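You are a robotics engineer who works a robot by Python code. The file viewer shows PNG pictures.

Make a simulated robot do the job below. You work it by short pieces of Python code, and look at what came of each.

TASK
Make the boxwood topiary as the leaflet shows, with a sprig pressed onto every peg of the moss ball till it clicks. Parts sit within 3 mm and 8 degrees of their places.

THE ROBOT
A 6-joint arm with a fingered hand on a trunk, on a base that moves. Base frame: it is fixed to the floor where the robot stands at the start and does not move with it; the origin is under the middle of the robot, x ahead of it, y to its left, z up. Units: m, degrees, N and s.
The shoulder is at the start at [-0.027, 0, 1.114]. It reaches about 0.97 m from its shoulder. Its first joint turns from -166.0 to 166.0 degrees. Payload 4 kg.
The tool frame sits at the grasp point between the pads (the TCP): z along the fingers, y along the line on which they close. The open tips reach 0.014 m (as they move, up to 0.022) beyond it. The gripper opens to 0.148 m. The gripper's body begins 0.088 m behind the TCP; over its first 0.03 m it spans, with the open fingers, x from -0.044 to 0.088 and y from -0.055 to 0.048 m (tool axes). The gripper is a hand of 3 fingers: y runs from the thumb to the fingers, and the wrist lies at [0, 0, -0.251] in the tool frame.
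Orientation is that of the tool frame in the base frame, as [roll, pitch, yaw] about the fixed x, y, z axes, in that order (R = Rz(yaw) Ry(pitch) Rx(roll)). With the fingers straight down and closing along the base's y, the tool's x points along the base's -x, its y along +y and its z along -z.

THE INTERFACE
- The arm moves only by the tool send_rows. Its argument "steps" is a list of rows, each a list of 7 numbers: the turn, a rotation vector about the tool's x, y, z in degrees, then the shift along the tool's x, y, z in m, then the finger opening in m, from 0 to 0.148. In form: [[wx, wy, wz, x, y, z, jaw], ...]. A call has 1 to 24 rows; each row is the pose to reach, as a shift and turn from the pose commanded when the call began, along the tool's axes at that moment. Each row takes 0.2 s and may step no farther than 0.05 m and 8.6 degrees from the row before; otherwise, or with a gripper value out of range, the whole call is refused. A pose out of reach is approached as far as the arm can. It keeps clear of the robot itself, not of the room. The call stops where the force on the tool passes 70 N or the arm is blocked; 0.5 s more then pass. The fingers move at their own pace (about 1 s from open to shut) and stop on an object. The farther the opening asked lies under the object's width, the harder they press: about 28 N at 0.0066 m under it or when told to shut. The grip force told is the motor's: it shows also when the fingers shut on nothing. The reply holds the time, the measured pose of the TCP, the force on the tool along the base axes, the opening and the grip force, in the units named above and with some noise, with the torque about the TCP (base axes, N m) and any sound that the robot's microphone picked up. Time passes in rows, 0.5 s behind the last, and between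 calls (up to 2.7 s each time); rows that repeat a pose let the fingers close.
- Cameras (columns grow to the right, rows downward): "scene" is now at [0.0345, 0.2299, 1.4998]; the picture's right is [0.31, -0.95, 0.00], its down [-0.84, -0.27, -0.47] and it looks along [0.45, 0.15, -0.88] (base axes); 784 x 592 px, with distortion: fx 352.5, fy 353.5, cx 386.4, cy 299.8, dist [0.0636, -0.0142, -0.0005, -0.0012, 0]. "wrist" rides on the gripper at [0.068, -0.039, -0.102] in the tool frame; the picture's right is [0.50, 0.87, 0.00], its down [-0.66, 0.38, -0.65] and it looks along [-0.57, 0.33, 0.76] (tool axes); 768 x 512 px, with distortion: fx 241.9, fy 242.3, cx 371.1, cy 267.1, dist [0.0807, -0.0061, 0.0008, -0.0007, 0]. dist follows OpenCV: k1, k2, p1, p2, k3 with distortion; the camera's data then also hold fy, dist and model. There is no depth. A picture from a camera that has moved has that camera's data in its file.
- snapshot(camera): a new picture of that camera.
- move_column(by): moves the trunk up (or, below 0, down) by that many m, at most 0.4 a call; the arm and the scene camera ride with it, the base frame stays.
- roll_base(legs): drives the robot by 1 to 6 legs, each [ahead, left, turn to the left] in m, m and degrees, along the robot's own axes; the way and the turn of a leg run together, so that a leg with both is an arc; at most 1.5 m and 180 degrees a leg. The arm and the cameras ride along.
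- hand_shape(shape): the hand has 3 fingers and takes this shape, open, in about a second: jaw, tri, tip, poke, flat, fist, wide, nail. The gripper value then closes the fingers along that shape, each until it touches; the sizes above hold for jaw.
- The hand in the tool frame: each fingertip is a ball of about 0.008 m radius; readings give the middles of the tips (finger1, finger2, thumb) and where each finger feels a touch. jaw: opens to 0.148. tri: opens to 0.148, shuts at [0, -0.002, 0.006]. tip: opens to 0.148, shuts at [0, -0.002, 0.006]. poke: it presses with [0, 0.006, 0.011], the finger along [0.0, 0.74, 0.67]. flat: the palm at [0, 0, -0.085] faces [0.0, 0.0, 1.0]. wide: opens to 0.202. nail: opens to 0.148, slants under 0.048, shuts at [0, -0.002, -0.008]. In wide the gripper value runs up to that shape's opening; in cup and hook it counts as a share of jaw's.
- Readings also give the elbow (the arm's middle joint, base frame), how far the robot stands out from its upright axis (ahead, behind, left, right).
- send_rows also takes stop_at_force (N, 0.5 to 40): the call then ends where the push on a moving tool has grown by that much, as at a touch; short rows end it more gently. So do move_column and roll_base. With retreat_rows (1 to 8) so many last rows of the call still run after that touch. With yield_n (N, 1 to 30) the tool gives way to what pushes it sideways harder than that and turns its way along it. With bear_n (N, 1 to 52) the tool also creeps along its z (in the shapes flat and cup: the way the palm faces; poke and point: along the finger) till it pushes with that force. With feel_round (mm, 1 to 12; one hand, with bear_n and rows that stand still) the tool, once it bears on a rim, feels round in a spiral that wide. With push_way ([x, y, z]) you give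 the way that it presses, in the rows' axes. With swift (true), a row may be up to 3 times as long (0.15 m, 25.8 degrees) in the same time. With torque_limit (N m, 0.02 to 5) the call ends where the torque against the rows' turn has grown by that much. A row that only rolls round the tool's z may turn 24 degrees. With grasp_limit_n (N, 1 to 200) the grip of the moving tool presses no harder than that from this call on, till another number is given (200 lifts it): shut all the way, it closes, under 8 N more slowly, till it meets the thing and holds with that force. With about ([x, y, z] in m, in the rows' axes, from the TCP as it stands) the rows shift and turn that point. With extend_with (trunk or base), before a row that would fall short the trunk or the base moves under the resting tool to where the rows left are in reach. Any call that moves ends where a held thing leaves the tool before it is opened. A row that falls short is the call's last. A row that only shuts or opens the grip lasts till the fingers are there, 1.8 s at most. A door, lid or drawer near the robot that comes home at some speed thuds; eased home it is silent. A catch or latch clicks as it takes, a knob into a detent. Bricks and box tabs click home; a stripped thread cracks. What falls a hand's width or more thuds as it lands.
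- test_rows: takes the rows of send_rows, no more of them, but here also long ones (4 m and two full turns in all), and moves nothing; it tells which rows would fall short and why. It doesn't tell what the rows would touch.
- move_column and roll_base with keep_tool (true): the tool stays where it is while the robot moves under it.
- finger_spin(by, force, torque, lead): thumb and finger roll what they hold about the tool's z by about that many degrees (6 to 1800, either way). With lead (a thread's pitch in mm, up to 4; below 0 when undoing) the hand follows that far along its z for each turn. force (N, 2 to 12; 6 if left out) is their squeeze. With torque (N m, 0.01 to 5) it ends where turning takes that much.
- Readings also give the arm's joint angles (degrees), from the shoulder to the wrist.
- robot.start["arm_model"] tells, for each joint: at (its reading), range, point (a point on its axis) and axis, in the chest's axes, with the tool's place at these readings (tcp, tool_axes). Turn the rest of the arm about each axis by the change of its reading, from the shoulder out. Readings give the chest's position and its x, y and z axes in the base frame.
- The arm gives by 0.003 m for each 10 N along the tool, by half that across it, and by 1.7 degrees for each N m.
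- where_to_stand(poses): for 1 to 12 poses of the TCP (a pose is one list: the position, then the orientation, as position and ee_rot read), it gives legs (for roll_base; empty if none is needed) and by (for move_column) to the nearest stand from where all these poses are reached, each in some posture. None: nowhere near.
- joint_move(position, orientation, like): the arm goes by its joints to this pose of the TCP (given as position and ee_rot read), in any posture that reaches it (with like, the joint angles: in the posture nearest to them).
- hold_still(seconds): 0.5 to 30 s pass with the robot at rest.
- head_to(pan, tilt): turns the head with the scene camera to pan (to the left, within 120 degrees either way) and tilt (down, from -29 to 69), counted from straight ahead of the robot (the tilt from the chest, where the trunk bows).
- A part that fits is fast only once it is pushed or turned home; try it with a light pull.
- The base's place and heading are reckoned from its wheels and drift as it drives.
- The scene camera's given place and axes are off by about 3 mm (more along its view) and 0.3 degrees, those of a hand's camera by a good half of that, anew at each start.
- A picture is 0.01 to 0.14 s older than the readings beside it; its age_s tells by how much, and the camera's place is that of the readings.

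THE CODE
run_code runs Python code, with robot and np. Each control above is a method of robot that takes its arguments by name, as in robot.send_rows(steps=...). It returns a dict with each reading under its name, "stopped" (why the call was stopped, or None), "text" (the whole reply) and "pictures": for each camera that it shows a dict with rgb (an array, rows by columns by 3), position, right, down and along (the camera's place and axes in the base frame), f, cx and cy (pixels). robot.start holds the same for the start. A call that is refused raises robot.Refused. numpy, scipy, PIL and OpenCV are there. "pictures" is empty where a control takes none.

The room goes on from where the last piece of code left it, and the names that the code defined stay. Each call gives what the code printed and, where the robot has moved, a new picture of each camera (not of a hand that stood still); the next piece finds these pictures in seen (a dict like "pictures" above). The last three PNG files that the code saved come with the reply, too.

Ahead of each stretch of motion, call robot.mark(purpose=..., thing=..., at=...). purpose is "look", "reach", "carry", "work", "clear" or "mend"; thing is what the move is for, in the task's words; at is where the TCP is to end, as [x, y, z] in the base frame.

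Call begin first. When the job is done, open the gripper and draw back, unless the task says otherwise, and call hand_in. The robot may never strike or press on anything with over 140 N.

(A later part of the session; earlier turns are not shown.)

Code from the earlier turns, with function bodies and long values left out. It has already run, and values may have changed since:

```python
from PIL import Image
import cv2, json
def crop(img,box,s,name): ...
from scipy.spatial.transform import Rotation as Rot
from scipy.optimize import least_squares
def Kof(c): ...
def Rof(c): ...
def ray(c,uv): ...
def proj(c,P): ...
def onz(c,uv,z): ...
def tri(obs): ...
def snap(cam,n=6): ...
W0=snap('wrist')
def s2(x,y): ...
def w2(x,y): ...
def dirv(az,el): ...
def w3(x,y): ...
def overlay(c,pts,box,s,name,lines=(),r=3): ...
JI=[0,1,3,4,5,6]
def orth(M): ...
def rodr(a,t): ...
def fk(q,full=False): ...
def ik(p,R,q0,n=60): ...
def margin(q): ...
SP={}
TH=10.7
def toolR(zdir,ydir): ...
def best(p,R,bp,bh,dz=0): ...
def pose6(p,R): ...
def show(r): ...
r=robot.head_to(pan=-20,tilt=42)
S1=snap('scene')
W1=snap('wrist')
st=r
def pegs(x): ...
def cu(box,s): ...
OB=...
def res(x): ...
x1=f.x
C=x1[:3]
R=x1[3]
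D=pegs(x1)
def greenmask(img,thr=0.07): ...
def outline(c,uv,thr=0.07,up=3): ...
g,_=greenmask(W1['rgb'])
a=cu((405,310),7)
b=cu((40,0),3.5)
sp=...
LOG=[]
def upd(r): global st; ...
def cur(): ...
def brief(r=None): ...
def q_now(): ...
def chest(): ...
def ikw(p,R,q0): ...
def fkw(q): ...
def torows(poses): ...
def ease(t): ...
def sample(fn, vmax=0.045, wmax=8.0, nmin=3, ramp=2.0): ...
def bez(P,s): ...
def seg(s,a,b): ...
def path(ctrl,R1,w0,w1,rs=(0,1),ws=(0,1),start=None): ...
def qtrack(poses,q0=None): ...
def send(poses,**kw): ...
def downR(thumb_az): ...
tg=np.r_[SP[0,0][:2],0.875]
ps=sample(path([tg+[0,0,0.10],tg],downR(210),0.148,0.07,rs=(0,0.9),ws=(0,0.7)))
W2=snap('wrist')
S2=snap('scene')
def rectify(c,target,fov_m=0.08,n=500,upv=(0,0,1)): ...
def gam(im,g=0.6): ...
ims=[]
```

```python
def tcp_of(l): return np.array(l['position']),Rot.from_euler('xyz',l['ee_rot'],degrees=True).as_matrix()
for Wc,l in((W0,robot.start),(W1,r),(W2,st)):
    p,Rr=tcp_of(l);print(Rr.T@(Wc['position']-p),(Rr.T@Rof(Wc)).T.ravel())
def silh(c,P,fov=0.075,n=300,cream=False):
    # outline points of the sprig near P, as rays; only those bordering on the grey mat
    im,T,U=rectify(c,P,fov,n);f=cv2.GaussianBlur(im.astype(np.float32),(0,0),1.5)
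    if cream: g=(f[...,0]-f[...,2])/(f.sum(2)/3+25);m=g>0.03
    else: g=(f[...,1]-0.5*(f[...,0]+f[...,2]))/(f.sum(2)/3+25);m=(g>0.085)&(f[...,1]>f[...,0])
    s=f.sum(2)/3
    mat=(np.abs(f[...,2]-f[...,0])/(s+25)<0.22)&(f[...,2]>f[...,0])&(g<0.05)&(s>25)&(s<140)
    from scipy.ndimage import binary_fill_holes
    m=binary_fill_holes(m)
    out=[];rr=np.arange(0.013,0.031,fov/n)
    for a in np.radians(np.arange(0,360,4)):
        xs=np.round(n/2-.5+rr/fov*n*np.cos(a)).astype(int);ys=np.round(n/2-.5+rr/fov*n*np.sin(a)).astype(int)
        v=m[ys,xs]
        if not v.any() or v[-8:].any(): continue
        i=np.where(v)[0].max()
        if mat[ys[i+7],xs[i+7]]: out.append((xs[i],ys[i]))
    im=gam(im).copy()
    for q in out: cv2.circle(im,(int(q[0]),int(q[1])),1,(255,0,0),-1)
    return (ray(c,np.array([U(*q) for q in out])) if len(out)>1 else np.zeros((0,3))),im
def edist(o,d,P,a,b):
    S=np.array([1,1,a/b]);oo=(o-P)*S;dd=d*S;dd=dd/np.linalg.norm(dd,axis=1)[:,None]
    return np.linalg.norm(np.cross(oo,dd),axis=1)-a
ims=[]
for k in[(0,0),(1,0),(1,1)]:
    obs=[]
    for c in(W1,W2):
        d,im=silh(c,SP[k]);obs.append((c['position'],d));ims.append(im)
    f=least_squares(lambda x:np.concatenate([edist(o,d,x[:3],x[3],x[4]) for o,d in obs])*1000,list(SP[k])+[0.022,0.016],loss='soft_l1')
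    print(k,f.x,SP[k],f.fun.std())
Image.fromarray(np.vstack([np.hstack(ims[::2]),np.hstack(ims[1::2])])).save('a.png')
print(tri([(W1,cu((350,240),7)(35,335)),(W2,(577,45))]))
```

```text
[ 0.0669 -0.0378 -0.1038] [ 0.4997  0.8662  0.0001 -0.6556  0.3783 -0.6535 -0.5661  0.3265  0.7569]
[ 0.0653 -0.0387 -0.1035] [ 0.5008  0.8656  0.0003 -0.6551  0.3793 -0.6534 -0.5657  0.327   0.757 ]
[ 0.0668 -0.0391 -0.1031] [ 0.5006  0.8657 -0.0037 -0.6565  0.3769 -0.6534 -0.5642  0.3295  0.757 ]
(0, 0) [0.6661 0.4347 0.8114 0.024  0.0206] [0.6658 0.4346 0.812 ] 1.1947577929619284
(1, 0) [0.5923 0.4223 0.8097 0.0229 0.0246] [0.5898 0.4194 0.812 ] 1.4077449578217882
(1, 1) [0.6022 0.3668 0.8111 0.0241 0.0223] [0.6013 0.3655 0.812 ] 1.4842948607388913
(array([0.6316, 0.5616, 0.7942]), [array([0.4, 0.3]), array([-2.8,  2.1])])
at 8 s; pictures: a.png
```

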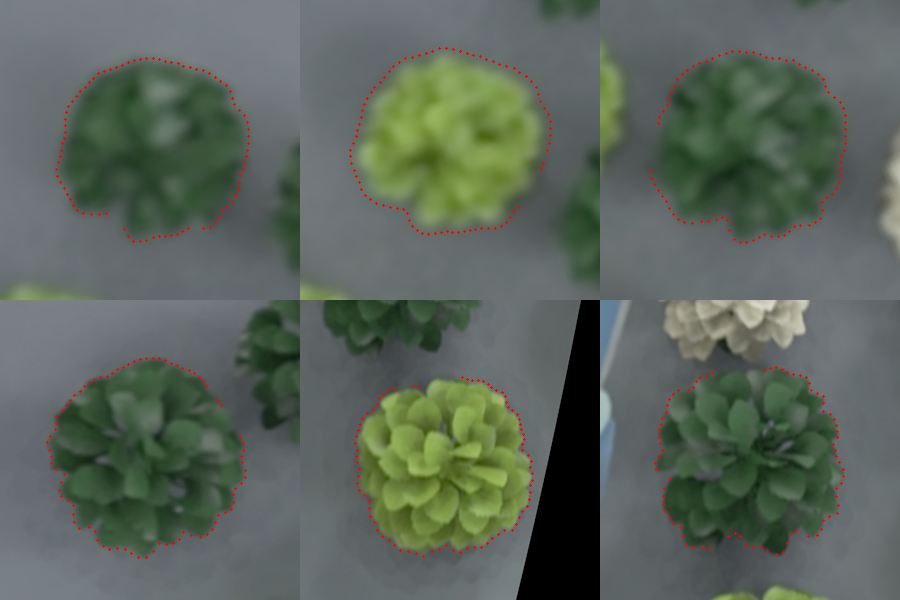

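```python
tg=np.array([0.6661,0.4347,0.8165]);Rg=downR(210)
ps=sample(path([tg],Rg,0.07,0.06),vmax=0.02,nmin=4)
send(ps);brief()
Wa=snap('wrist',2)
p0,R0=cur()
r=upd(robot.send_rows(steps=[[0,0,0,0,0,0,0.0]],grasp_limit_n=6));brief()
Wb=snap('wrist',2)
Image.fromarray(np.vstack([gam(Wa['rgb'][140:340,220:520]),gam(Wb['rgb'][140:340,220:520])])).resize((900,1200),Image.BICUBIC).save('a.png')
```

```text
t: 9.0 | position: [0.6665, 0.4346, 0.8171] | ee_rot: [-179.9, 0.2, 130.7] | ft_force: [-0.4, 0.5, 0.9] | torque: [-0.01, 0.02, 0.0] | gripper_width: 0.0596 | finger_force: 0.1 | fingertips: [[0.033, 0.0184, 0.0055], [-0.0334, 0.0191, 0.0056], [0.0002, -0.0382, 0.0063]] | joint angles: [11.8, 59.7, 0.0, 54.7, 1.9, 57.5, -27.8] | joints allow a turn about the tool's z of: [200.0, -140.0]
t: 10.5 | position: [0.6654, 0.434, 0.8166] | ee_rot: [-179.9, 0.2, 130.7] | ft_force: [-0.7, -0.2, -0.4] | mean force: [-0.26, -0.1, 0.12] | torque: [0.0, 0.02, -0.03] | gripper_width: 0.0345 | finger_force: 4.2 | fingertips: [[0.0221, 0.0135, 0.0056], [-0.0241, 0.0141, 0.0055], [0.0, -0.0238, 0.0062]] | touch: [[0.0164, 0.0121, 0.005], [-0.0176, 0.0115, 0.0054], [0.0001, -0.0178, 0.0062]] | joint angles: [11.8, 59.6, 0.0, 54.8, 1.9, 57.5, -27.8] | joints allow a turn about the tool's z of: [200.0, -140.0]
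at 11 s; pictures: scene, wrist, a.png
```

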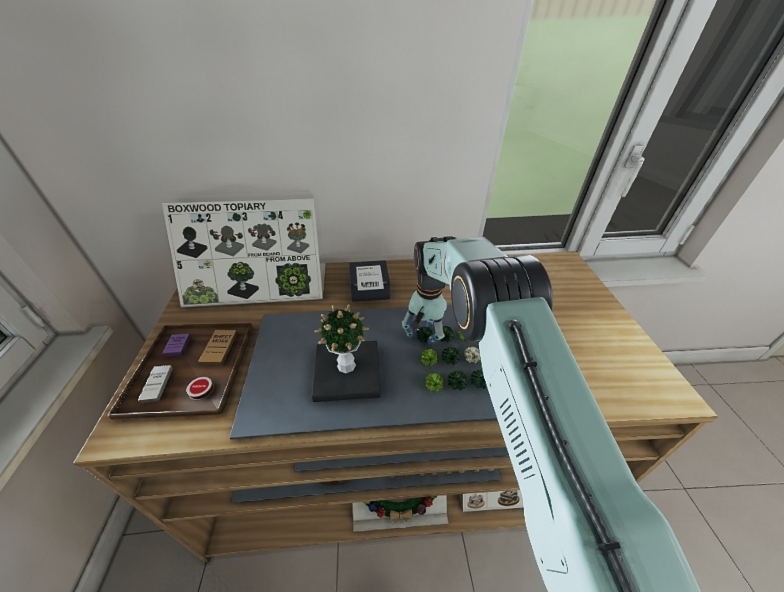

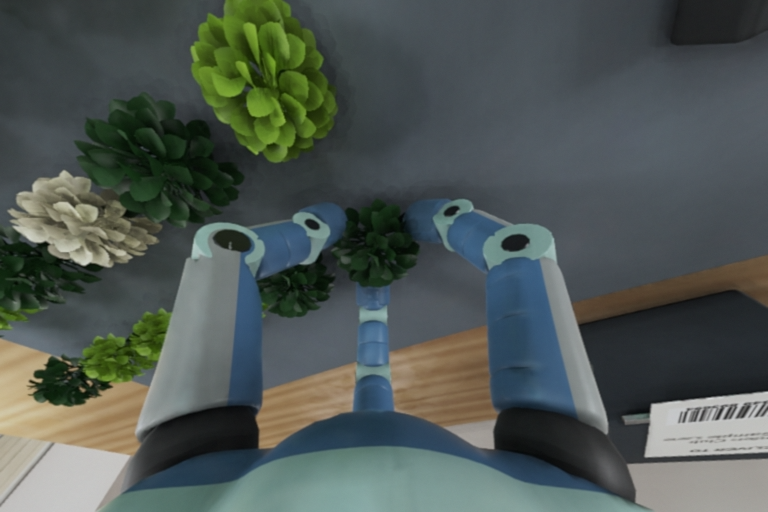

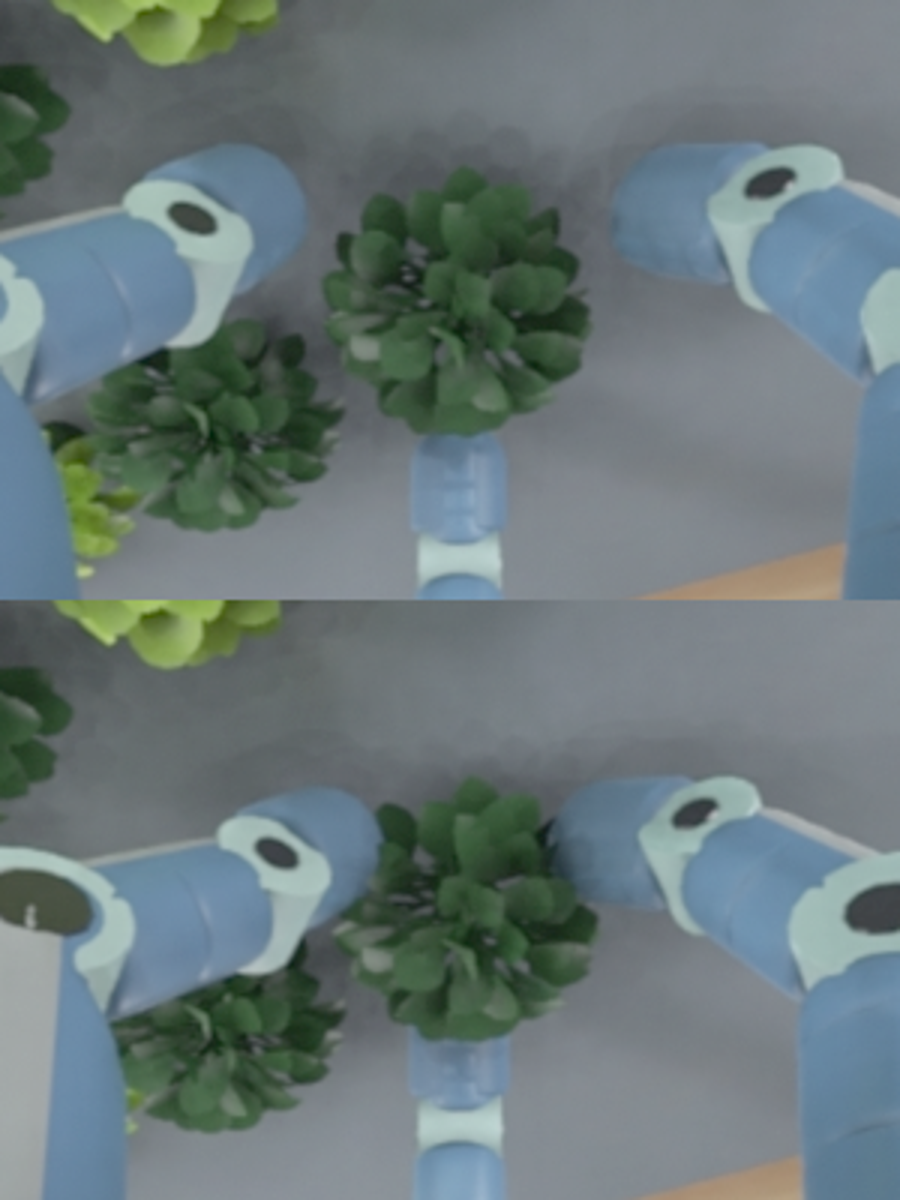

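```python
p0,R0=cur()
def onplane_tool(c,uv,n,off,l=None):
    p,Rr=tcp_of(l or st);o=Rr.T@(c['position']-p);d=Rr.T@ray(c,uv);return o+d*(off-o@n)/(d@n)
for uv in[(231,240),(311,224),(205,420)]: print(onplane_tool(Wb,uv,np.array([1.,0,0]),0.010))
def circum(P):
    P=np.array(P)[:,:2];A=2*(P[1:]-P[0]);b=(P[1:]**2).sum(1)-(P[0]**2).sum();c=np.linalg.solve(A,b);return c,np.linalg.norm(P[0]-c)
def handspheres(w):
    rt=w/2+0.008;rk=0.055+0.25*rt
    L=[]
    for a in(30,150,270):
        e=np.array([np.cos(np.radians(a)),np.sin(np.radians(a)),0]);Z=np.array([0,0,1.])
        tip=e*rt+0.006*Z;kn=e*rk-0.038*Z;ba=e*0.038-0.10*Z
        for t in np.linspace(0,1,5): L.append(np.r_[tip+(kn-tip)*t,0.008+0.006*t])
        for t in np.linspace(0.25,1,4): L.append(np.r_[kn+(ba-kn)*t,0.014])
    L+=[[0,0,-0.125,0.048],[0.074,-0.043,-0.108,0.022],[0.05,-0.03,-0.14,0.025],[0,0,-0.17,0.04],[0,0,-0.21,0.045],[0,0,-0.251,0.055]]
    return np.array(L)
ZT=0.788
placed={};left=set(SP)
def clear(poses,skip=None,held=False,verbose=True):
    out=[]
    for p,R,w in poses:
        H=handspheres(max(w,0.035) if held else w)
        if held: H=np.r_[H,[[0,0,0.006,0.021],[0,0,0.021,0.008]]]
        P=H[:,:3]@R.T+p;r=H[:,3]
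        d_ball=(np.linalg.norm(P-C,axis=1)-r-0.06).min()
        d_pl=min([(np.linalg.norm(P-q,axis=1)-r-0.02).min() for q in placed.values()]+[1])
        d_sp=min([(np.linalg.norm(P-SP[k],axis=1)-r-0.02).min() for k in left if k!=skip]+[1])
        d_t=(P[:,2]-r-ZT).min()
        out.append([d_ball,d_pl,d_sp,d_t])
    return np.array(out)*1000
def report(ps,**kw):
    print(np.c_[qtrack(ps),clear(ps,**kw)].round(0).astype(int))
print(circum(st['fingertips']),circum(st['touch']))
left.discard((0,0))
d=D[5];print(d)
Rp=toolR(-d,np.cross(-d,[0,0,1]))
pre=C+0.116*d
ps=sample(path([p0+[0,0,0.12],pre+0.06*d,pre],Rp,0,0,rs=(0.1,0.95)))
report(ps,held=True)
```

```text
[ 0.01   -0.0538 -0.0416]
[ 0.01   -0.034  -0.0154]
[ 0.01   -0.0392 -0.0865]
(array([-0.0012,  0.0021]), np.float64(0.025905364968270173)) (array([-0.0004,  0.0019]), np.float64(0.019686140018222675))
[ 0.1816 -0.9829  0.0304]
[[  12   58   55    2   59  -28    0   88 1000   16   14]
 [  12   56   56    4   61  -29    0   91 1000   27   37]
 [  15   55   55   12   65  -33    0  103 1000   41   56]
 [  17   54   55   20   68  -36    0  103 1000   52   73]
 [  20   54   55   27   72  -39    0  104 1000   61   88]
 [  22   54   57   34   75  -41    0  107 1000   68  100]
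 [  23   54   59   41   78  -43    0  106 1000   75  110]
 [  25   54   61   47   81  -45    0   99 1000   81  116]
 [  26   54   64   54   83  -47    0   91 1000   82  118]
 [  27   55   67   60   86  -49    0   81 1000   82  114]
 [  27   56   69   66   89  -51    0   69 1000   73  109]
 [  27   58   72   72   92  -53    0   57 1000   66  103]
 [  27   60   74   77   95  -54    0   45 1000   63   97]
 [  27   62   75   81   97  -55    0   37 1000   61   93]
 [  26   62   75   83   97  -55    0   27 1000   64   92]]
at 11 s; pictures: none, as the robot has not moved
```

```python
robot.mark(purpose="carry",thing="dark sprig",at=[float(v) for v in C+0.078*d])
send([(p0,R0,0.0)]+ps,grasp_limit_n=25);brief()
W3=snap('wrist');S3=snap('scene');l3=st
overlay(W3,[C+R*d_ for d_ in D],(260,80,490,310),4.5,'a.png',[(C+R*d_,C+(R-0.012)*d_) for d_ in D])
crop(gam(S3['rgb']),(310,290,450,400),8,'b.png')
```

```text
t: 14.2 | position: [0.5626, 0.5121, 0.947] | ee_rot: [-173.4, -88.8, 93.6] | ft_force: [-0.2, 0.6, -0.5] | torque: [0.0, -0.01, -0.02] | gripper_width: 0.0333 | finger_force: 17.7 | fingertips: [[0.0223, 0.0133, 0.0061], [-0.0227, 0.0131, 0.0043], [-0.0005, -0.0218, 0.0048]] | touch: [[0.0176, 0.0116, 0.0058], [-0.0166, 0.0121, 0.0048], [0.0008, -0.0168, 0.0058]] | joint angles: [25.6, 61.7, 0.0, 75.5, 83.2, 97.7, -55.4] | joints allow a turn about the tool's z of: [220.0, -110.0]
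at 14 s; pictures: scene, wrist, a.png, b.png
```

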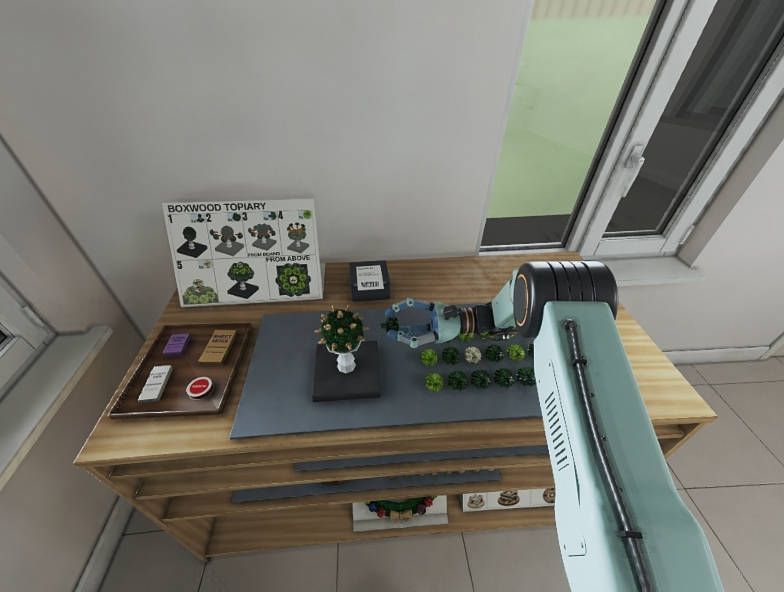

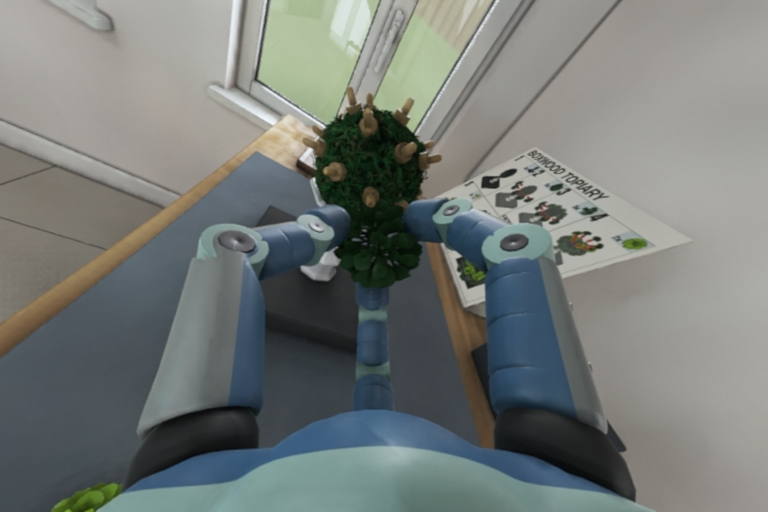

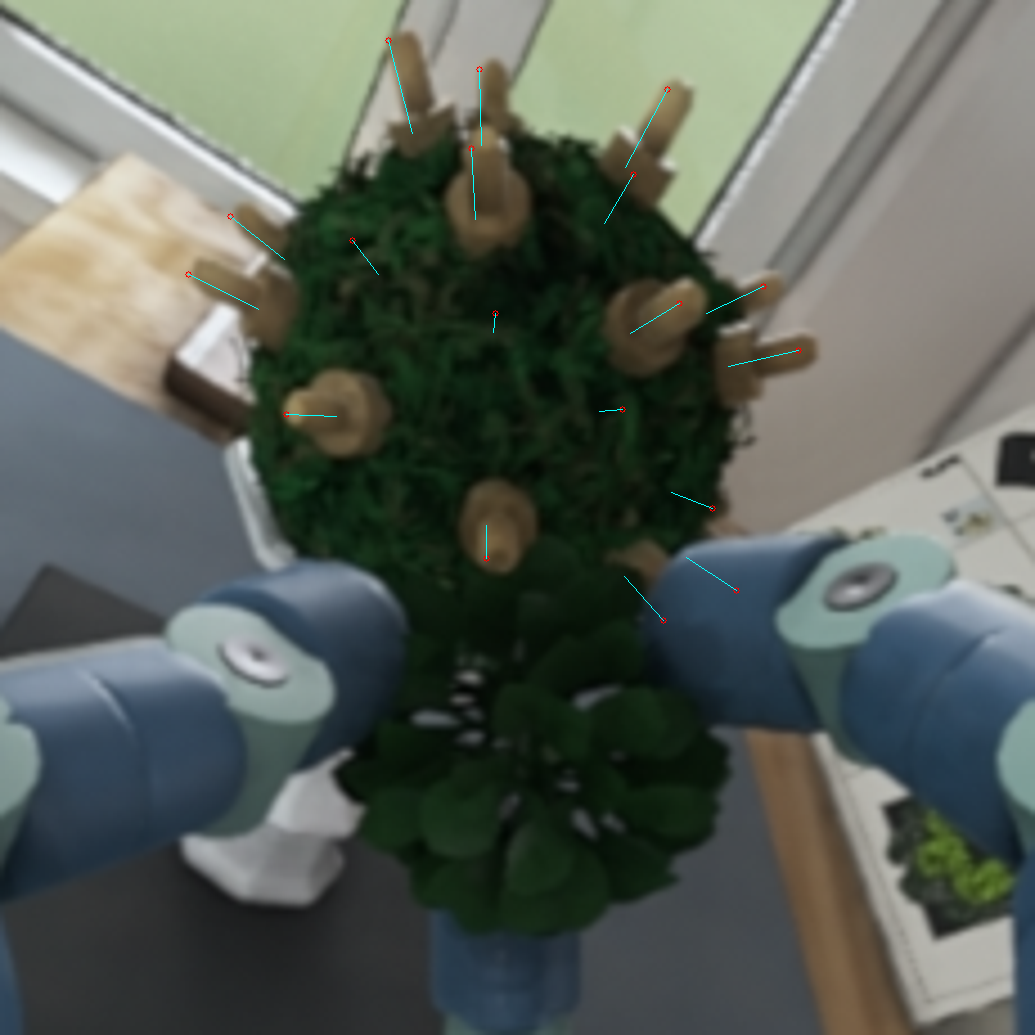

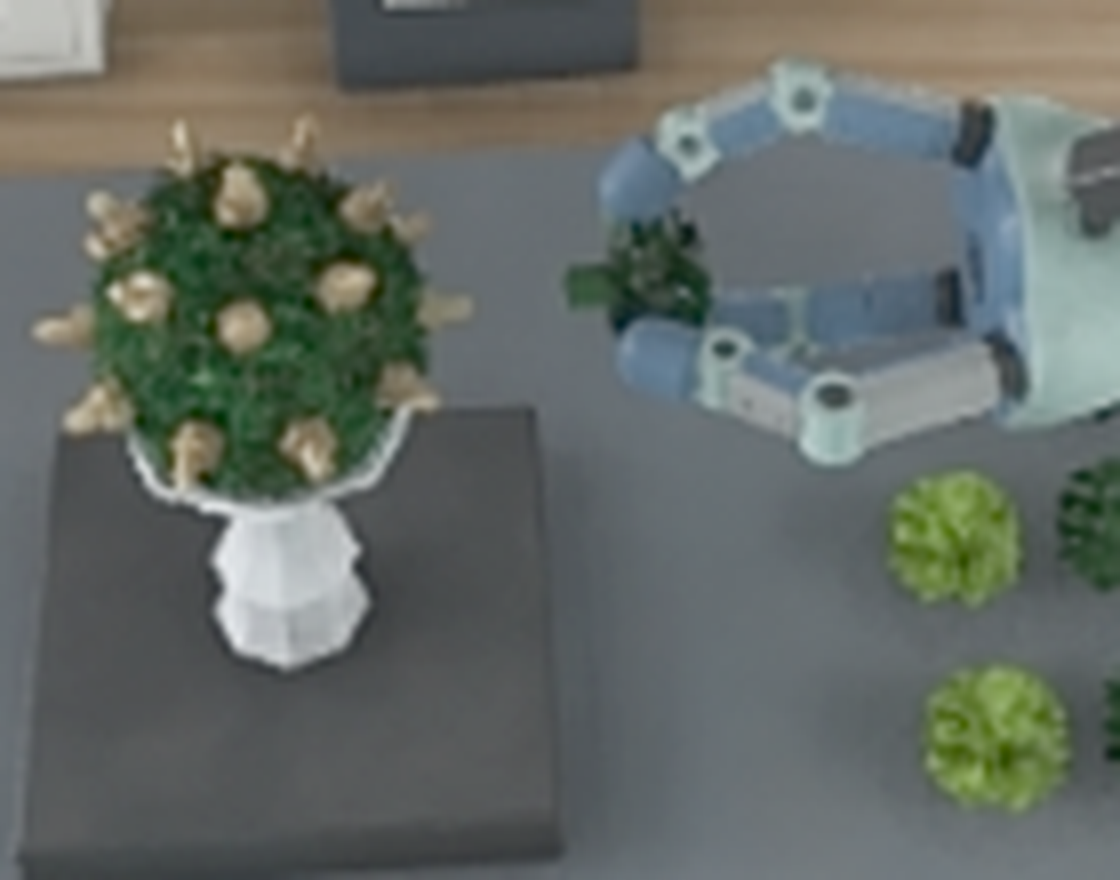

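```python
from scipy.spatial import ConvexHull
def basis(d):
    a=np.cross(d,[0,0,1.]) if abs(d[2])<0.95 else np.cross(d,[1.,0,0]);a/=np.linalg.norm(a);return a,np.cross(d,a)
ANG=np.linspace(0,2*np.pi,16,endpoint=False)
def ring(Cc,d,s,r):
    a,b=basis(d);return Cc+s*d+r*(np.outer(np.cos(ANG),a)+np.outer(np.sin(ANG),b))
def pegshape(Cc,d,G):
    R1,R2,Rt,rc,rp=G
    return [np.r_[ring(Cc,d,R1,rc),ring(Cc,d,R2,rc)],np.r_[ring(Cc,d,R2,rp),ring(Cc,d,Rt-0.0012,rp),ring(Cc,d,Rt,rp*0.6)]]
def sdist(c,shapes,uv):
    out=[]
    for s in shapes:
        e=ConvexHull(proj(c,s)).equations;out.append((uv@e[:,:2].T+e[:,2]).max(1))
    return np.min(out,0)
def tanness(img):
    f=img.astype(np.float32);return np.clip(((f[...,0]-f[...,1])/(f[...,0]+f[...,1]+12)+0.10)/0.19,0,1)
def drawpegs(c,Cc,Ds,G,box,s,name=None,extra=()):
    im=Image.fromarray(gam(c['rgb'],0.75)).crop(box); im=np.array(im.resize((int(im.width*s),int(im.height*s)),Image.BICUBIC))
    for d in Ds:
        v=c['position']-Cc;v/=np.linalg.norm(v)
        if d@v<-0.1: continue
        for sh in pegshape(Cc,d,G):
            uv=(proj(c,sh)+0.5-box[:2])*s-0.5;h=ConvexHull(uv).vertices
            cv2.polylines(im,[np.round(uv[h]*16).astype(np.int32)],True,(0,255,255),1,cv2.LINE_AA,4)
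    for P in extra:
        uv=(proj(c,P)+0.5-box[:2])*s-0.5
        cv2.polylines(im,[np.round(uv*16).astype(np.int32)],True,(255,0,255),1,cv2.LINE_AA,4)
    if name: Image.fromarray(im).save(name)
    return im
# hand-picked pin tip centres (end face) and collar face centres
b3=cu((260,80),4.5)
OB3=[(5,b3(497,560)),(4,b3(294,411)),(3,b3(196,268)),(14,b3(690,298)),(13,b3(485,140)),(17,b3(811,350)),(11,b3(682,86)),(12,b3(400,38))]
for i,uv in OB3:
    print(i,min(range(18),key=lambda j:np.linalg.norm(proj(W3,C+R*D[j])-uv)))
Image.fromarray((255*tanness(W3['rgb'])[80:310,260:490]).astype(np.uint8)).resize((920,920)).save('a.png')
```

```text
5 5
4 4
3 3
14 14
13 13
17 15
11 17
12 12
at 14 s; pictures: a.png
```

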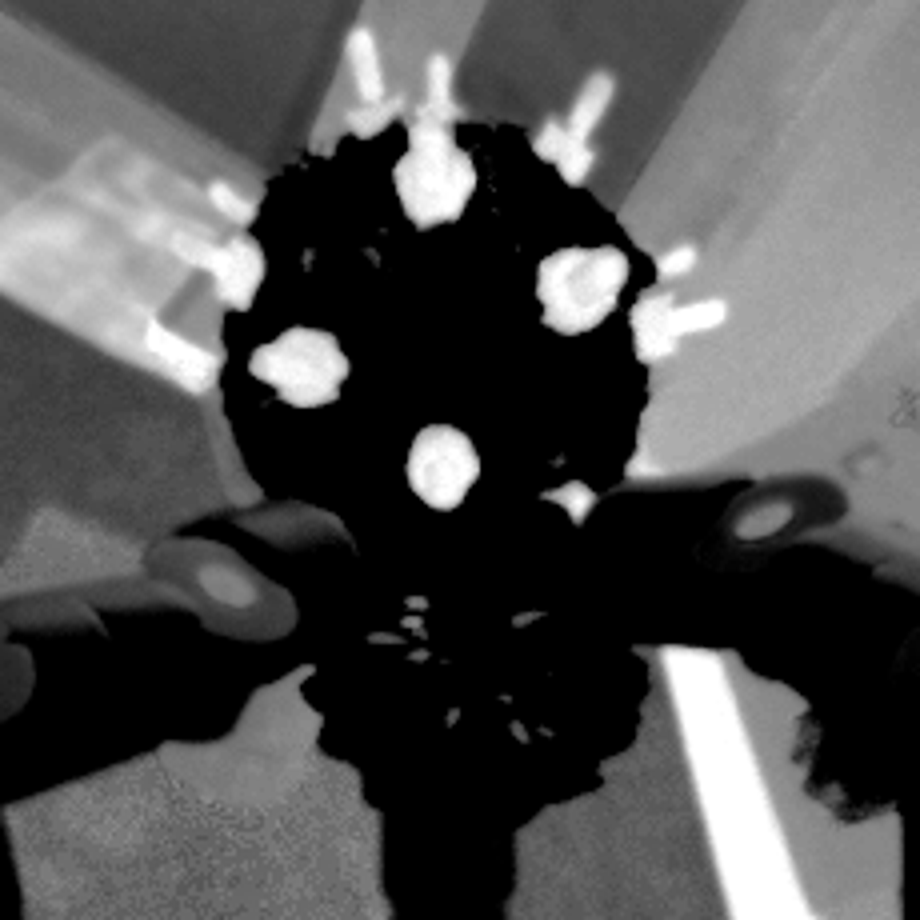

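```python
from scipy.ndimage import map_coordinates
def edgepts(c,Cc,d,G,search=2.5,excl=None,mincon=28):
    sh=pegshape(Cc,d,G);f=c['rgb'].astype(np.float32);out=[]
    v=c['position']-Cc;L=np.linalg.norm(v);v/=L
    ts=np.arange(-search,search+.01,0.25)
    for k,s in enumerate(sh):
        uv=proj(c,s);h=ConvexHull(uv).vertices;poly=uv[h];nxt=np.roll(poly,-1,0);P3=s[h];N3=np.roll(P3,-1,0)
        Ls=np.linalg.norm(nxt-poly,axis=1);cs=np.r_[0,np.cumsum(Ls)]
        for t in np.arange(0.3,cs[-1],1.0):
            i=np.searchsorted(cs,t)-1;u=(t-cs[i])/Ls[i];q=poly[i]+u*(nxt[i]-poly[i]);Q=P3[i]+u*(N3[i]-P3[i])
            e=(nxt[i]-poly[i])/Ls[i];n=np.array([e[1],-e[0]])
            if (Q-Cc)@d<G[0]+0.001: continue
            rv=Q-c['position'];lq=np.linalg.norm(rv);rv/=lq;tc=(Cc-c['position'])@rv
            if tc<lq and np.linalg.norm(np.cross(Cc-c['position'],rv))<0.05: continue
            out.append((k,q,n))
    if not out: return np.zeros((0,2))
    q=np.array([o[1] for o in out]);n=np.array([o[2] for o in out]);ks=np.array([o[0] for o in out])
    ok=np.ones(len(q),bool)
    for k in(0,1): ok[ks==k]=sdist(c,[sh[1-k]],q[ks==k]+n[ks==k]*0.8)>1.0 if (ks==k).any() else True
    if excl is not None: ok&=~excl(q)
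    q=q[ok];n=n[ok];res=[]
    for a,b in zip(q,n):
        xy=a+np.outer(ts,b)
        if xy.min()<1 or xy[:,0].max()>f.shape[1]-2 or xy[:,1].max()>f.shape[0]-2: continue
        pr=np.array([map_coordinates(f[...,ch],[xy[:,1],xy[:,0]],order=1) for ch in range(3)]).T
        ci,co=pr[:3].mean(0),pr[-3:].mean(0)
        if not(ci[0]>ci[1]>ci[2]) or np.linalg.norm(ci-co)<mincon: continue
        if (co[0]-co[1])/(co[0]+co[1]+12)>0.055: continue
        al=(pr-co)@(ci-co)/((ci-co)@(ci-co));j=np.where((al[:-1]>=0.5)&(al[1:]<0.5))[0]
        if len(j)==0: continue
        j=j[-1];res.append(a+b*(ts[j]+0.25*(al[j]-0.5)/(al[j]-al[j+1])))
    return np.array(res).reshape(-1,2)
def dirs(a1,e1,a2,e2): return pegs([0,0,0,0,a1,e1,a2,e2])
G=[0.046,0.0505,0.0615,0.0068,0.0025]
# start from hand-picked tips
OB3=[(5,b3(497,558)),(4,b3(296,411)),(3,b3(196,268)),(14,b3(690,298)),(13,b3(485,140)),(15,b3(811,350)),(17,b3(682,86)),(12,b3(400,38))]
OBw=[(W3,i,uv) for i,uv in OB3]+[o for o in OB if o[0] is W1]
f=least_squares(lambda x:np.concatenate([proj(c,x[:3]+x[3]*pegs(x)[i])-uv for c,i,uv in OBw]),x1);print(f.x,f.fun.round(1))
x=f.x
X=np.r_[x[:3],x[4:8],0.0505,x[3],0.0068,0.0025,0,0,0]
use=[(W3,[3,4,5,12,13,14,15,17,11,16]),(W1,[2,3,4,5,12,13,14,15,17])]
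for it in range(4):
    Dd=dirs(*X[3:7]);Gg=[0.046]+list(X[7:11])
    E=[(c,i,edgepts(c,X[:3]+(X[11:14] if c is W1 else 0),Dd[i],Gg,search=2.5 if c is W3 else 2.0)) for c,I in use for i in I]
    def res(X):
        Dd=dirs(*X[3:7]);Gg=[0.046]+list(X[7:11])
        return np.concatenate([sdist(c,pegshape(X[:3]+(X[11:14] if c is W1 else 0),Dd[i],Gg),e) for c,i,e in E if len(e)]+[X[11:14]*3000])
    f=least_squares(res,X,loss='soft_l1',f_scale=0.4,x_scale=[1e-3]*3+[1]*4+[1e-3]*7,diff_step=None);X=f.x;print(X,f.fun.std(),len(f.fun))
drawpegs(W3,X[:3],dirs(*X[3:7]),[0.046]+list(X[7:11]),(290,80,450,220),7,'a.png');
```

```text
[  0.5413   0.6262   0.943    0.0598 100.1388   2.551   87.2524  46.2755] [ 0.  -0.2 -0.2 -0.2  0.1  0.2  0.1  0.1 -0.5  0.6 -0.3 -0.6 -0.6  0.3  0.2 -0.2 -0.1  0.1  0.1 -0.1 -0.1 -0.4 -0.5  0.3 -0.2  0.   0.2 -0.  -0.6
  0.  -0.1  1.4 -0.5  0.2  0.1  0.5]
[ 0.5418  0.6266  0.9429 99.8585  2.3264 86.8234 46.1469  0.0501  0.0604  0.0064  0.0027  0.     -0.     -0.    ] 0.5188289875716031 525
[ 0.5418  0.6264  0.9431 99.7303  2.2925 86.6787 46.1004  0.0499  0.0604  0.0064  0.0027  0.     -0.     -0.    ] 0.525142026406623 526
[ 0.5418  0.6266  0.943  99.7242  2.2738 86.6856 46.0662  0.05    0.0604  0.0063  0.0027  0.0001 -0.      0.    ] 0.5224358371401394 528
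[ 0.5418  0.6265  0.943  99.7326  2.2911 86.6291 46.0652  0.05    0.0604  0.0063  0.0027  0.     -0.      0.    ] 0.5284503088849853 532
at 14 s; pictures: a.png
```

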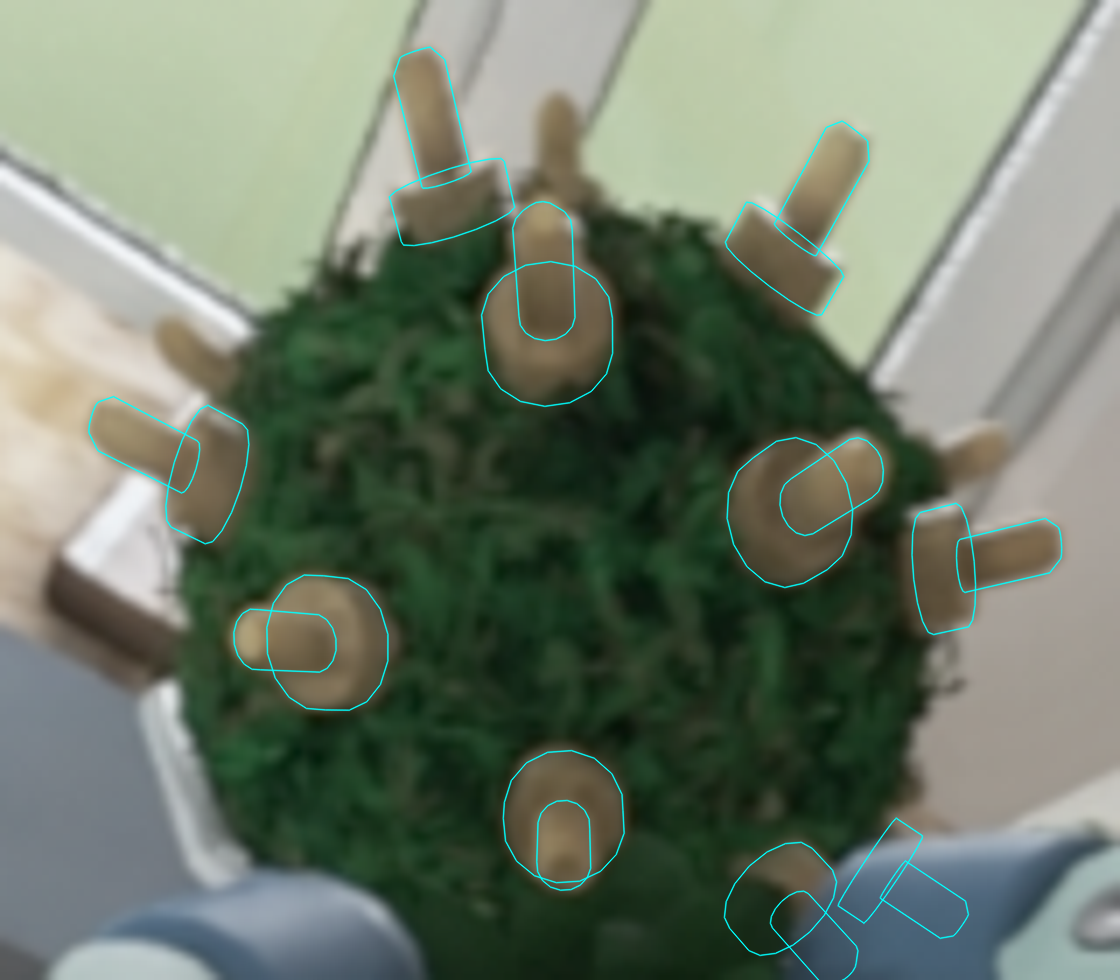

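```python
print(Wa['position'],Wb['position'],LOG[-3]['position'],LOG[-2]['position'],LOG[-3]['chest position'],LOG[-2]['chest position'])
for Wc,l in((W2,LOG[0]),(Wa,LOG[1]),(Wb,LOG[2]),(W3,LOG[3])):
    p,Rr=tcp_of(l);q=np.array(l['joint angles'])[JI];cp,cR=np.array(l['chest position']),orth(np.array(l['chest axes']).T);pf,Rf=fk(q)
    print(Rr.T@(Wc['position']-p),np.degrees(Rot.from_matrix((Rr.T@Rof(Wc))@(np.diag([-1,1,-1.]).T@Rof(W0)).T).as_rotvec()), 'fk-tcp',cR@pf+cp-p,l['robot x, y, heading'],cp)
ga=cv2.cvtColor(Wa['rgb'],cv2.COLOR_RGB2GRAY).astype(np.float32);gb=cv2.cvtColor(Wb['rgb'],cv2.COLOR_RGB2GRAY).astype(np.float32)
for bx,P in(((190,0,340,160),SP[1,0]),((10,170,140,270),SP[1,2]),((650,380,768,470),np.array([0.85,0.6,0.85]))):
    sh,_=cv2.phaseCorrelate(ga[bx[1]:bx[3],bx[0]:bx[2]],gb[bx[1]:bx[3],bx[0]:bx[2]],cv2.createHanningWindow((bx[2]-bx[0],bx[3]-bx[1]),cv2.CV_32F));print(sh,proj(Wb,P)-proj(Wa,P))
for i in range(3):
    s_=robot.snapshot(camera='wrist');print({k:v for k,v in s_.items() if k not in('pictures',)},s_['pictures']['wrist']['position'])
```

```text
[0.5929 0.4602 0.9193] [0.5918 0.4602 0.9196] [0.6665, 0.4346, 0.8171] [0.6654, 0.434, 0.8166] [-0.0148, 0.2599, 1.1177] [-0.0152, 0.2598, 1.1176]
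[ 0.0668 -0.0391 -0.1031] [-0.1819  0.1155 -0.0614] fk-tcp [ 0.0005 -0.001   0.0009] [0.0347, 0.2866, 25.8] [-0.0149  0.2599  1.1177]
[ 0.067  -0.0393 -0.1024] [-0.2442  0.1207 -0.1187] fk-tcp [-0.0009 -0.0004 -0.001 ] [0.0347, 0.2866, 25.8] [-0.0148  0.2599  1.1177]
[ 0.0675 -0.0389 -0.1032] [-0.1561  0.106  -0.0312] fk-tcp [-0.0003  0.0001  0.0002] [0.0346, 0.2866, 25.8] [-0.0152  0.2598  1.1176]
[ 0.0667 -0.0384 -0.1005] [0.0323 0.0201 0.0273] fk-tcp [-0.001   0.0006  0.    ] [0.0347, 0.2866, 25.8] [-0.0148  0.2599  1.1177]
(1.3685490902852564, 1.4906523051297995) [3.1113 4.3169]
(1.9099071167182018, 0.7529906864795066) [4.6852 1.9078]
(0.1274541626774095, 0.3160493457673965) [0.5513 0.6805]
{'stopped': None, 'text': 'taken', 'taken': ''} [0.5425 0.4078 1.0159]
{'stopped': None, 'text': 'taken', 'taken': ''} [0.5425 0.4078 1.0159]
{'stopped': None, 'text': 'taken', 'taken': ''} [0.5425 0.4078 1.0159]
at 14 s; pictures: none, as the robot has not moved
```

```python
RM=np.diag([-1,1,-1.]).T@Rof(W0)   # camera axes in the tool frame
def toolcam(c,m):
    t=dict(c);t['position']=np.array(m,float);t['right'],t['down'],t['along']=RM.T;return t
M0=np.array([0.0675,-0.039,-0.1025])
def spherering(c,P,r):
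    d=P-c['position'];L=np.linalg.norm(d);d/=L;a,b=basis(d);A=np.linspace(0,2*np.pi,48)
    return P-d*r*r/L+r*np.sqrt(1-(r/L)**2)*(np.outer(np.cos(A),a)+np.outer(np.sin(A),b))
rows=[]
for Wc,l in((W1,r if False else robot.start),(W2,LOG[0]),(Wa,LOG[1])):
    t=toolcam(Wc,M0);ims=[]
    for P in np.array(l['fingertips']):
        im,T,U=rectify(t,P,0.04,380,upv=(0,0,-1));im=gam(im).copy()
        cv2.polylines(im,[np.round(T(spherering(t,P,0.009))*16).astype(np.int32)],True,(255,0,0),1,cv2.LINE_AA,4);ims.append(im)
    rows.append(np.hstack(ims))
Image.fromarray(np.vstack(rows)).save('a.png')
```

```text
at 14 s; pictures: a.png
```

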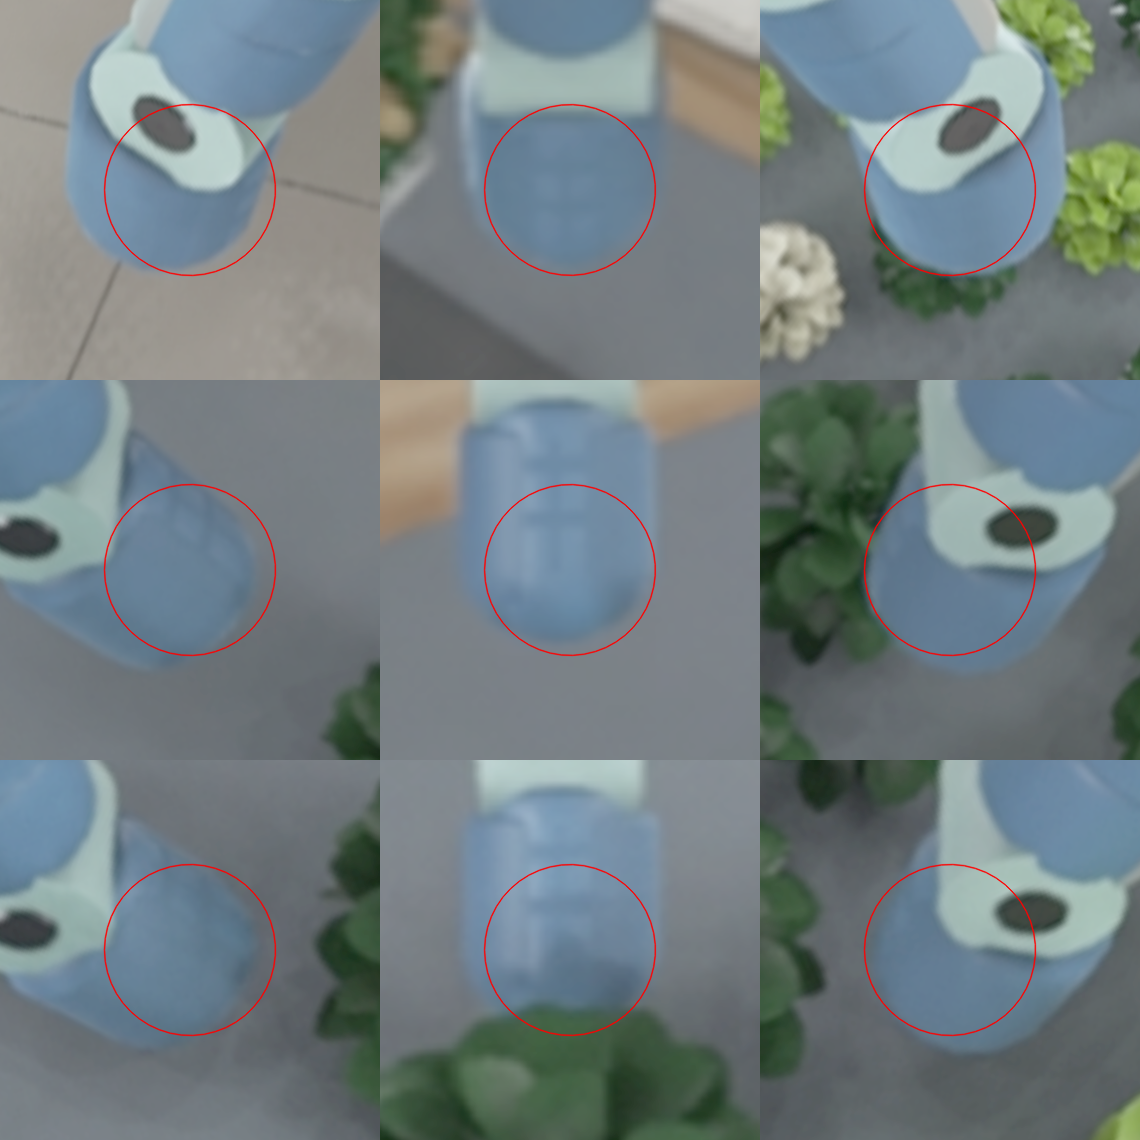

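```python
MT=np.array([0.0671,-0.0397,-0.1025])
def handcam(c,l=None):
    p,Rr=tcp_of(l or st);t=dict(c);t['position']=p+Rr@MT;t['right'],t['down'],t['along']=(Rr@RM).T;return t
G=[0.046,0.050,0.0604,0.0063,0.0027];E1,E2=2.2,46.05
def ballD(a): return dirs(a,E1,a-12.95,E2)
def fitball(c,C0,a0,I,excl=None,search=2.5,prior=(0.004,3.0),n=4):
    X=np.r_[C0,a0]
    for it in range(n):
        Dd=ballD(X[3]);E=[(i,edgepts(c,X[:3],Dd[i],G,search,excl)) for i in I]
        def res(Y):
            Dd=ballD(Y[3]);return np.concatenate([sdist(c,pegshape(Y[:3],Dd[i],G),e) for i,e in E if len(e)]+[(Y[:3]-C0)/prior[0],[(Y[3]-a0)/prior[1]]])
        f=least_squares(res,X,loss='soft_l1',f_scale=0.4,x_scale=[1e-3]*3+[1]);X=f.x
    print('ball',X,'rms',f.fun.std().round(2),{i:len(e) for i,e in E})
    return X[:3],X[3]
H3=handcam(W3)
C,AZ=fitball(H3,X[:3]+H3['position']-W3['position'],99.7,[3,4,5,12,13,14,15,17]);D=ballD(AZ)
p0,R0=cur();print(R0.T@(C+0.0604*D[5]-p0),R0.T@D[5])
def held_off():
    a=circum(st['fingertips'])[0]
    if len(st.get('touch',[]))==3 and all(t is not None and len(t)==3 for t in st['touch']): a=0.6*a+0.4*circum(st['touch'])[0]
    return a
off=held_off();print(off)
LS=0.0286
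def aim(d,Rt,s,off,Cc=None): return (C if Cc is None else Cc)+s*d-Rt@np.r_[off,LS]
def align(d,R0):
    v=np.cross(R0[:,2],-d);return Rot.from_rotvec(v/np.linalg.norm(v)*np.arcsin(np.linalg.norm(v))).as_matrix()@R0
def stem_state(d):
    p,Rr=cur();e=p+Rr@np.r_[off,LS]-C;s=e@d;return round(s*1000,1),(Rr.T@(e-s*d)*1000).round(1)
d=D[5];Rt=align(d,R0);print(stem_state(d))
ss=[0.084,0.079,0.074,0.069,0.066,0.064]+list(np.arange(0.063,0.0475,-0.001))
ps=[(aim(d,Rt,s,off),Rt,0.0) for s in ss]
robot.mark(purpose="work",thing="dark sprig onto its peg",at=[float(v) for v in aim(d,Rt,0.05,off)])
send(ps,stop_at_force=3);brief();print(stem_state(d))
S4=snap('scene');W4=snap('wrist',2)
crop(gam(S4['rgb']),(310,290,450,400),8,'b.png')
drawpegs(handcam(W4),C,D,G,(260,80,490,310),4.5,'a.png');
```

```text
ball [ 0.541   0.6245  0.9434 99.8099] rms 0.57 {3: 48, 4: 39, 5: 32, 12: 56, 13: 42, 14: 40, 15: 45, 17: 55}
[-0.0001 -0.0017  0.0541] [ 0.0176 -0.0069 -0.9998]
[0.0001 0.0028]
(np.float64(85.9), array([-0.3,  4.7, -0. ]))
t: 18.0 | position: [0.5526, 0.5416, 0.9463] | ee_rot: [-174.6, -87.8, 94.8] | ft_force: [-0.3, -0.2, -0.4] | torque: [0.0, -0.01, -0.02] | gripper_width: 0.0332 | finger_force: 22.8 | fingertips: [[0.0218, 0.0144, 0.0063], [-0.0227, 0.0131, 0.0043], [-0.0001, -0.021, 0.0047]] | touch: [[0.0179, 0.0122, 0.0059], [-0.0185, 0.012, 0.005], [0.0015, -0.0162, 0.0052]] | joint angles: [23.0, 60.1, 0.0, 78.4, 84.4, 94.9, -56.4] | joints allow a turn about the tool's z of: [220.0, -110.0] | stopped in row 17: the force on the tool changed by as much as was asked; the commanded pose now lies on the row's line, as far along as the tool got
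(np.float64(55.1), array([-0.3, -0.1,  0. ]))
at 18 s; pictures: scene, wrist, b.png, a.png
```

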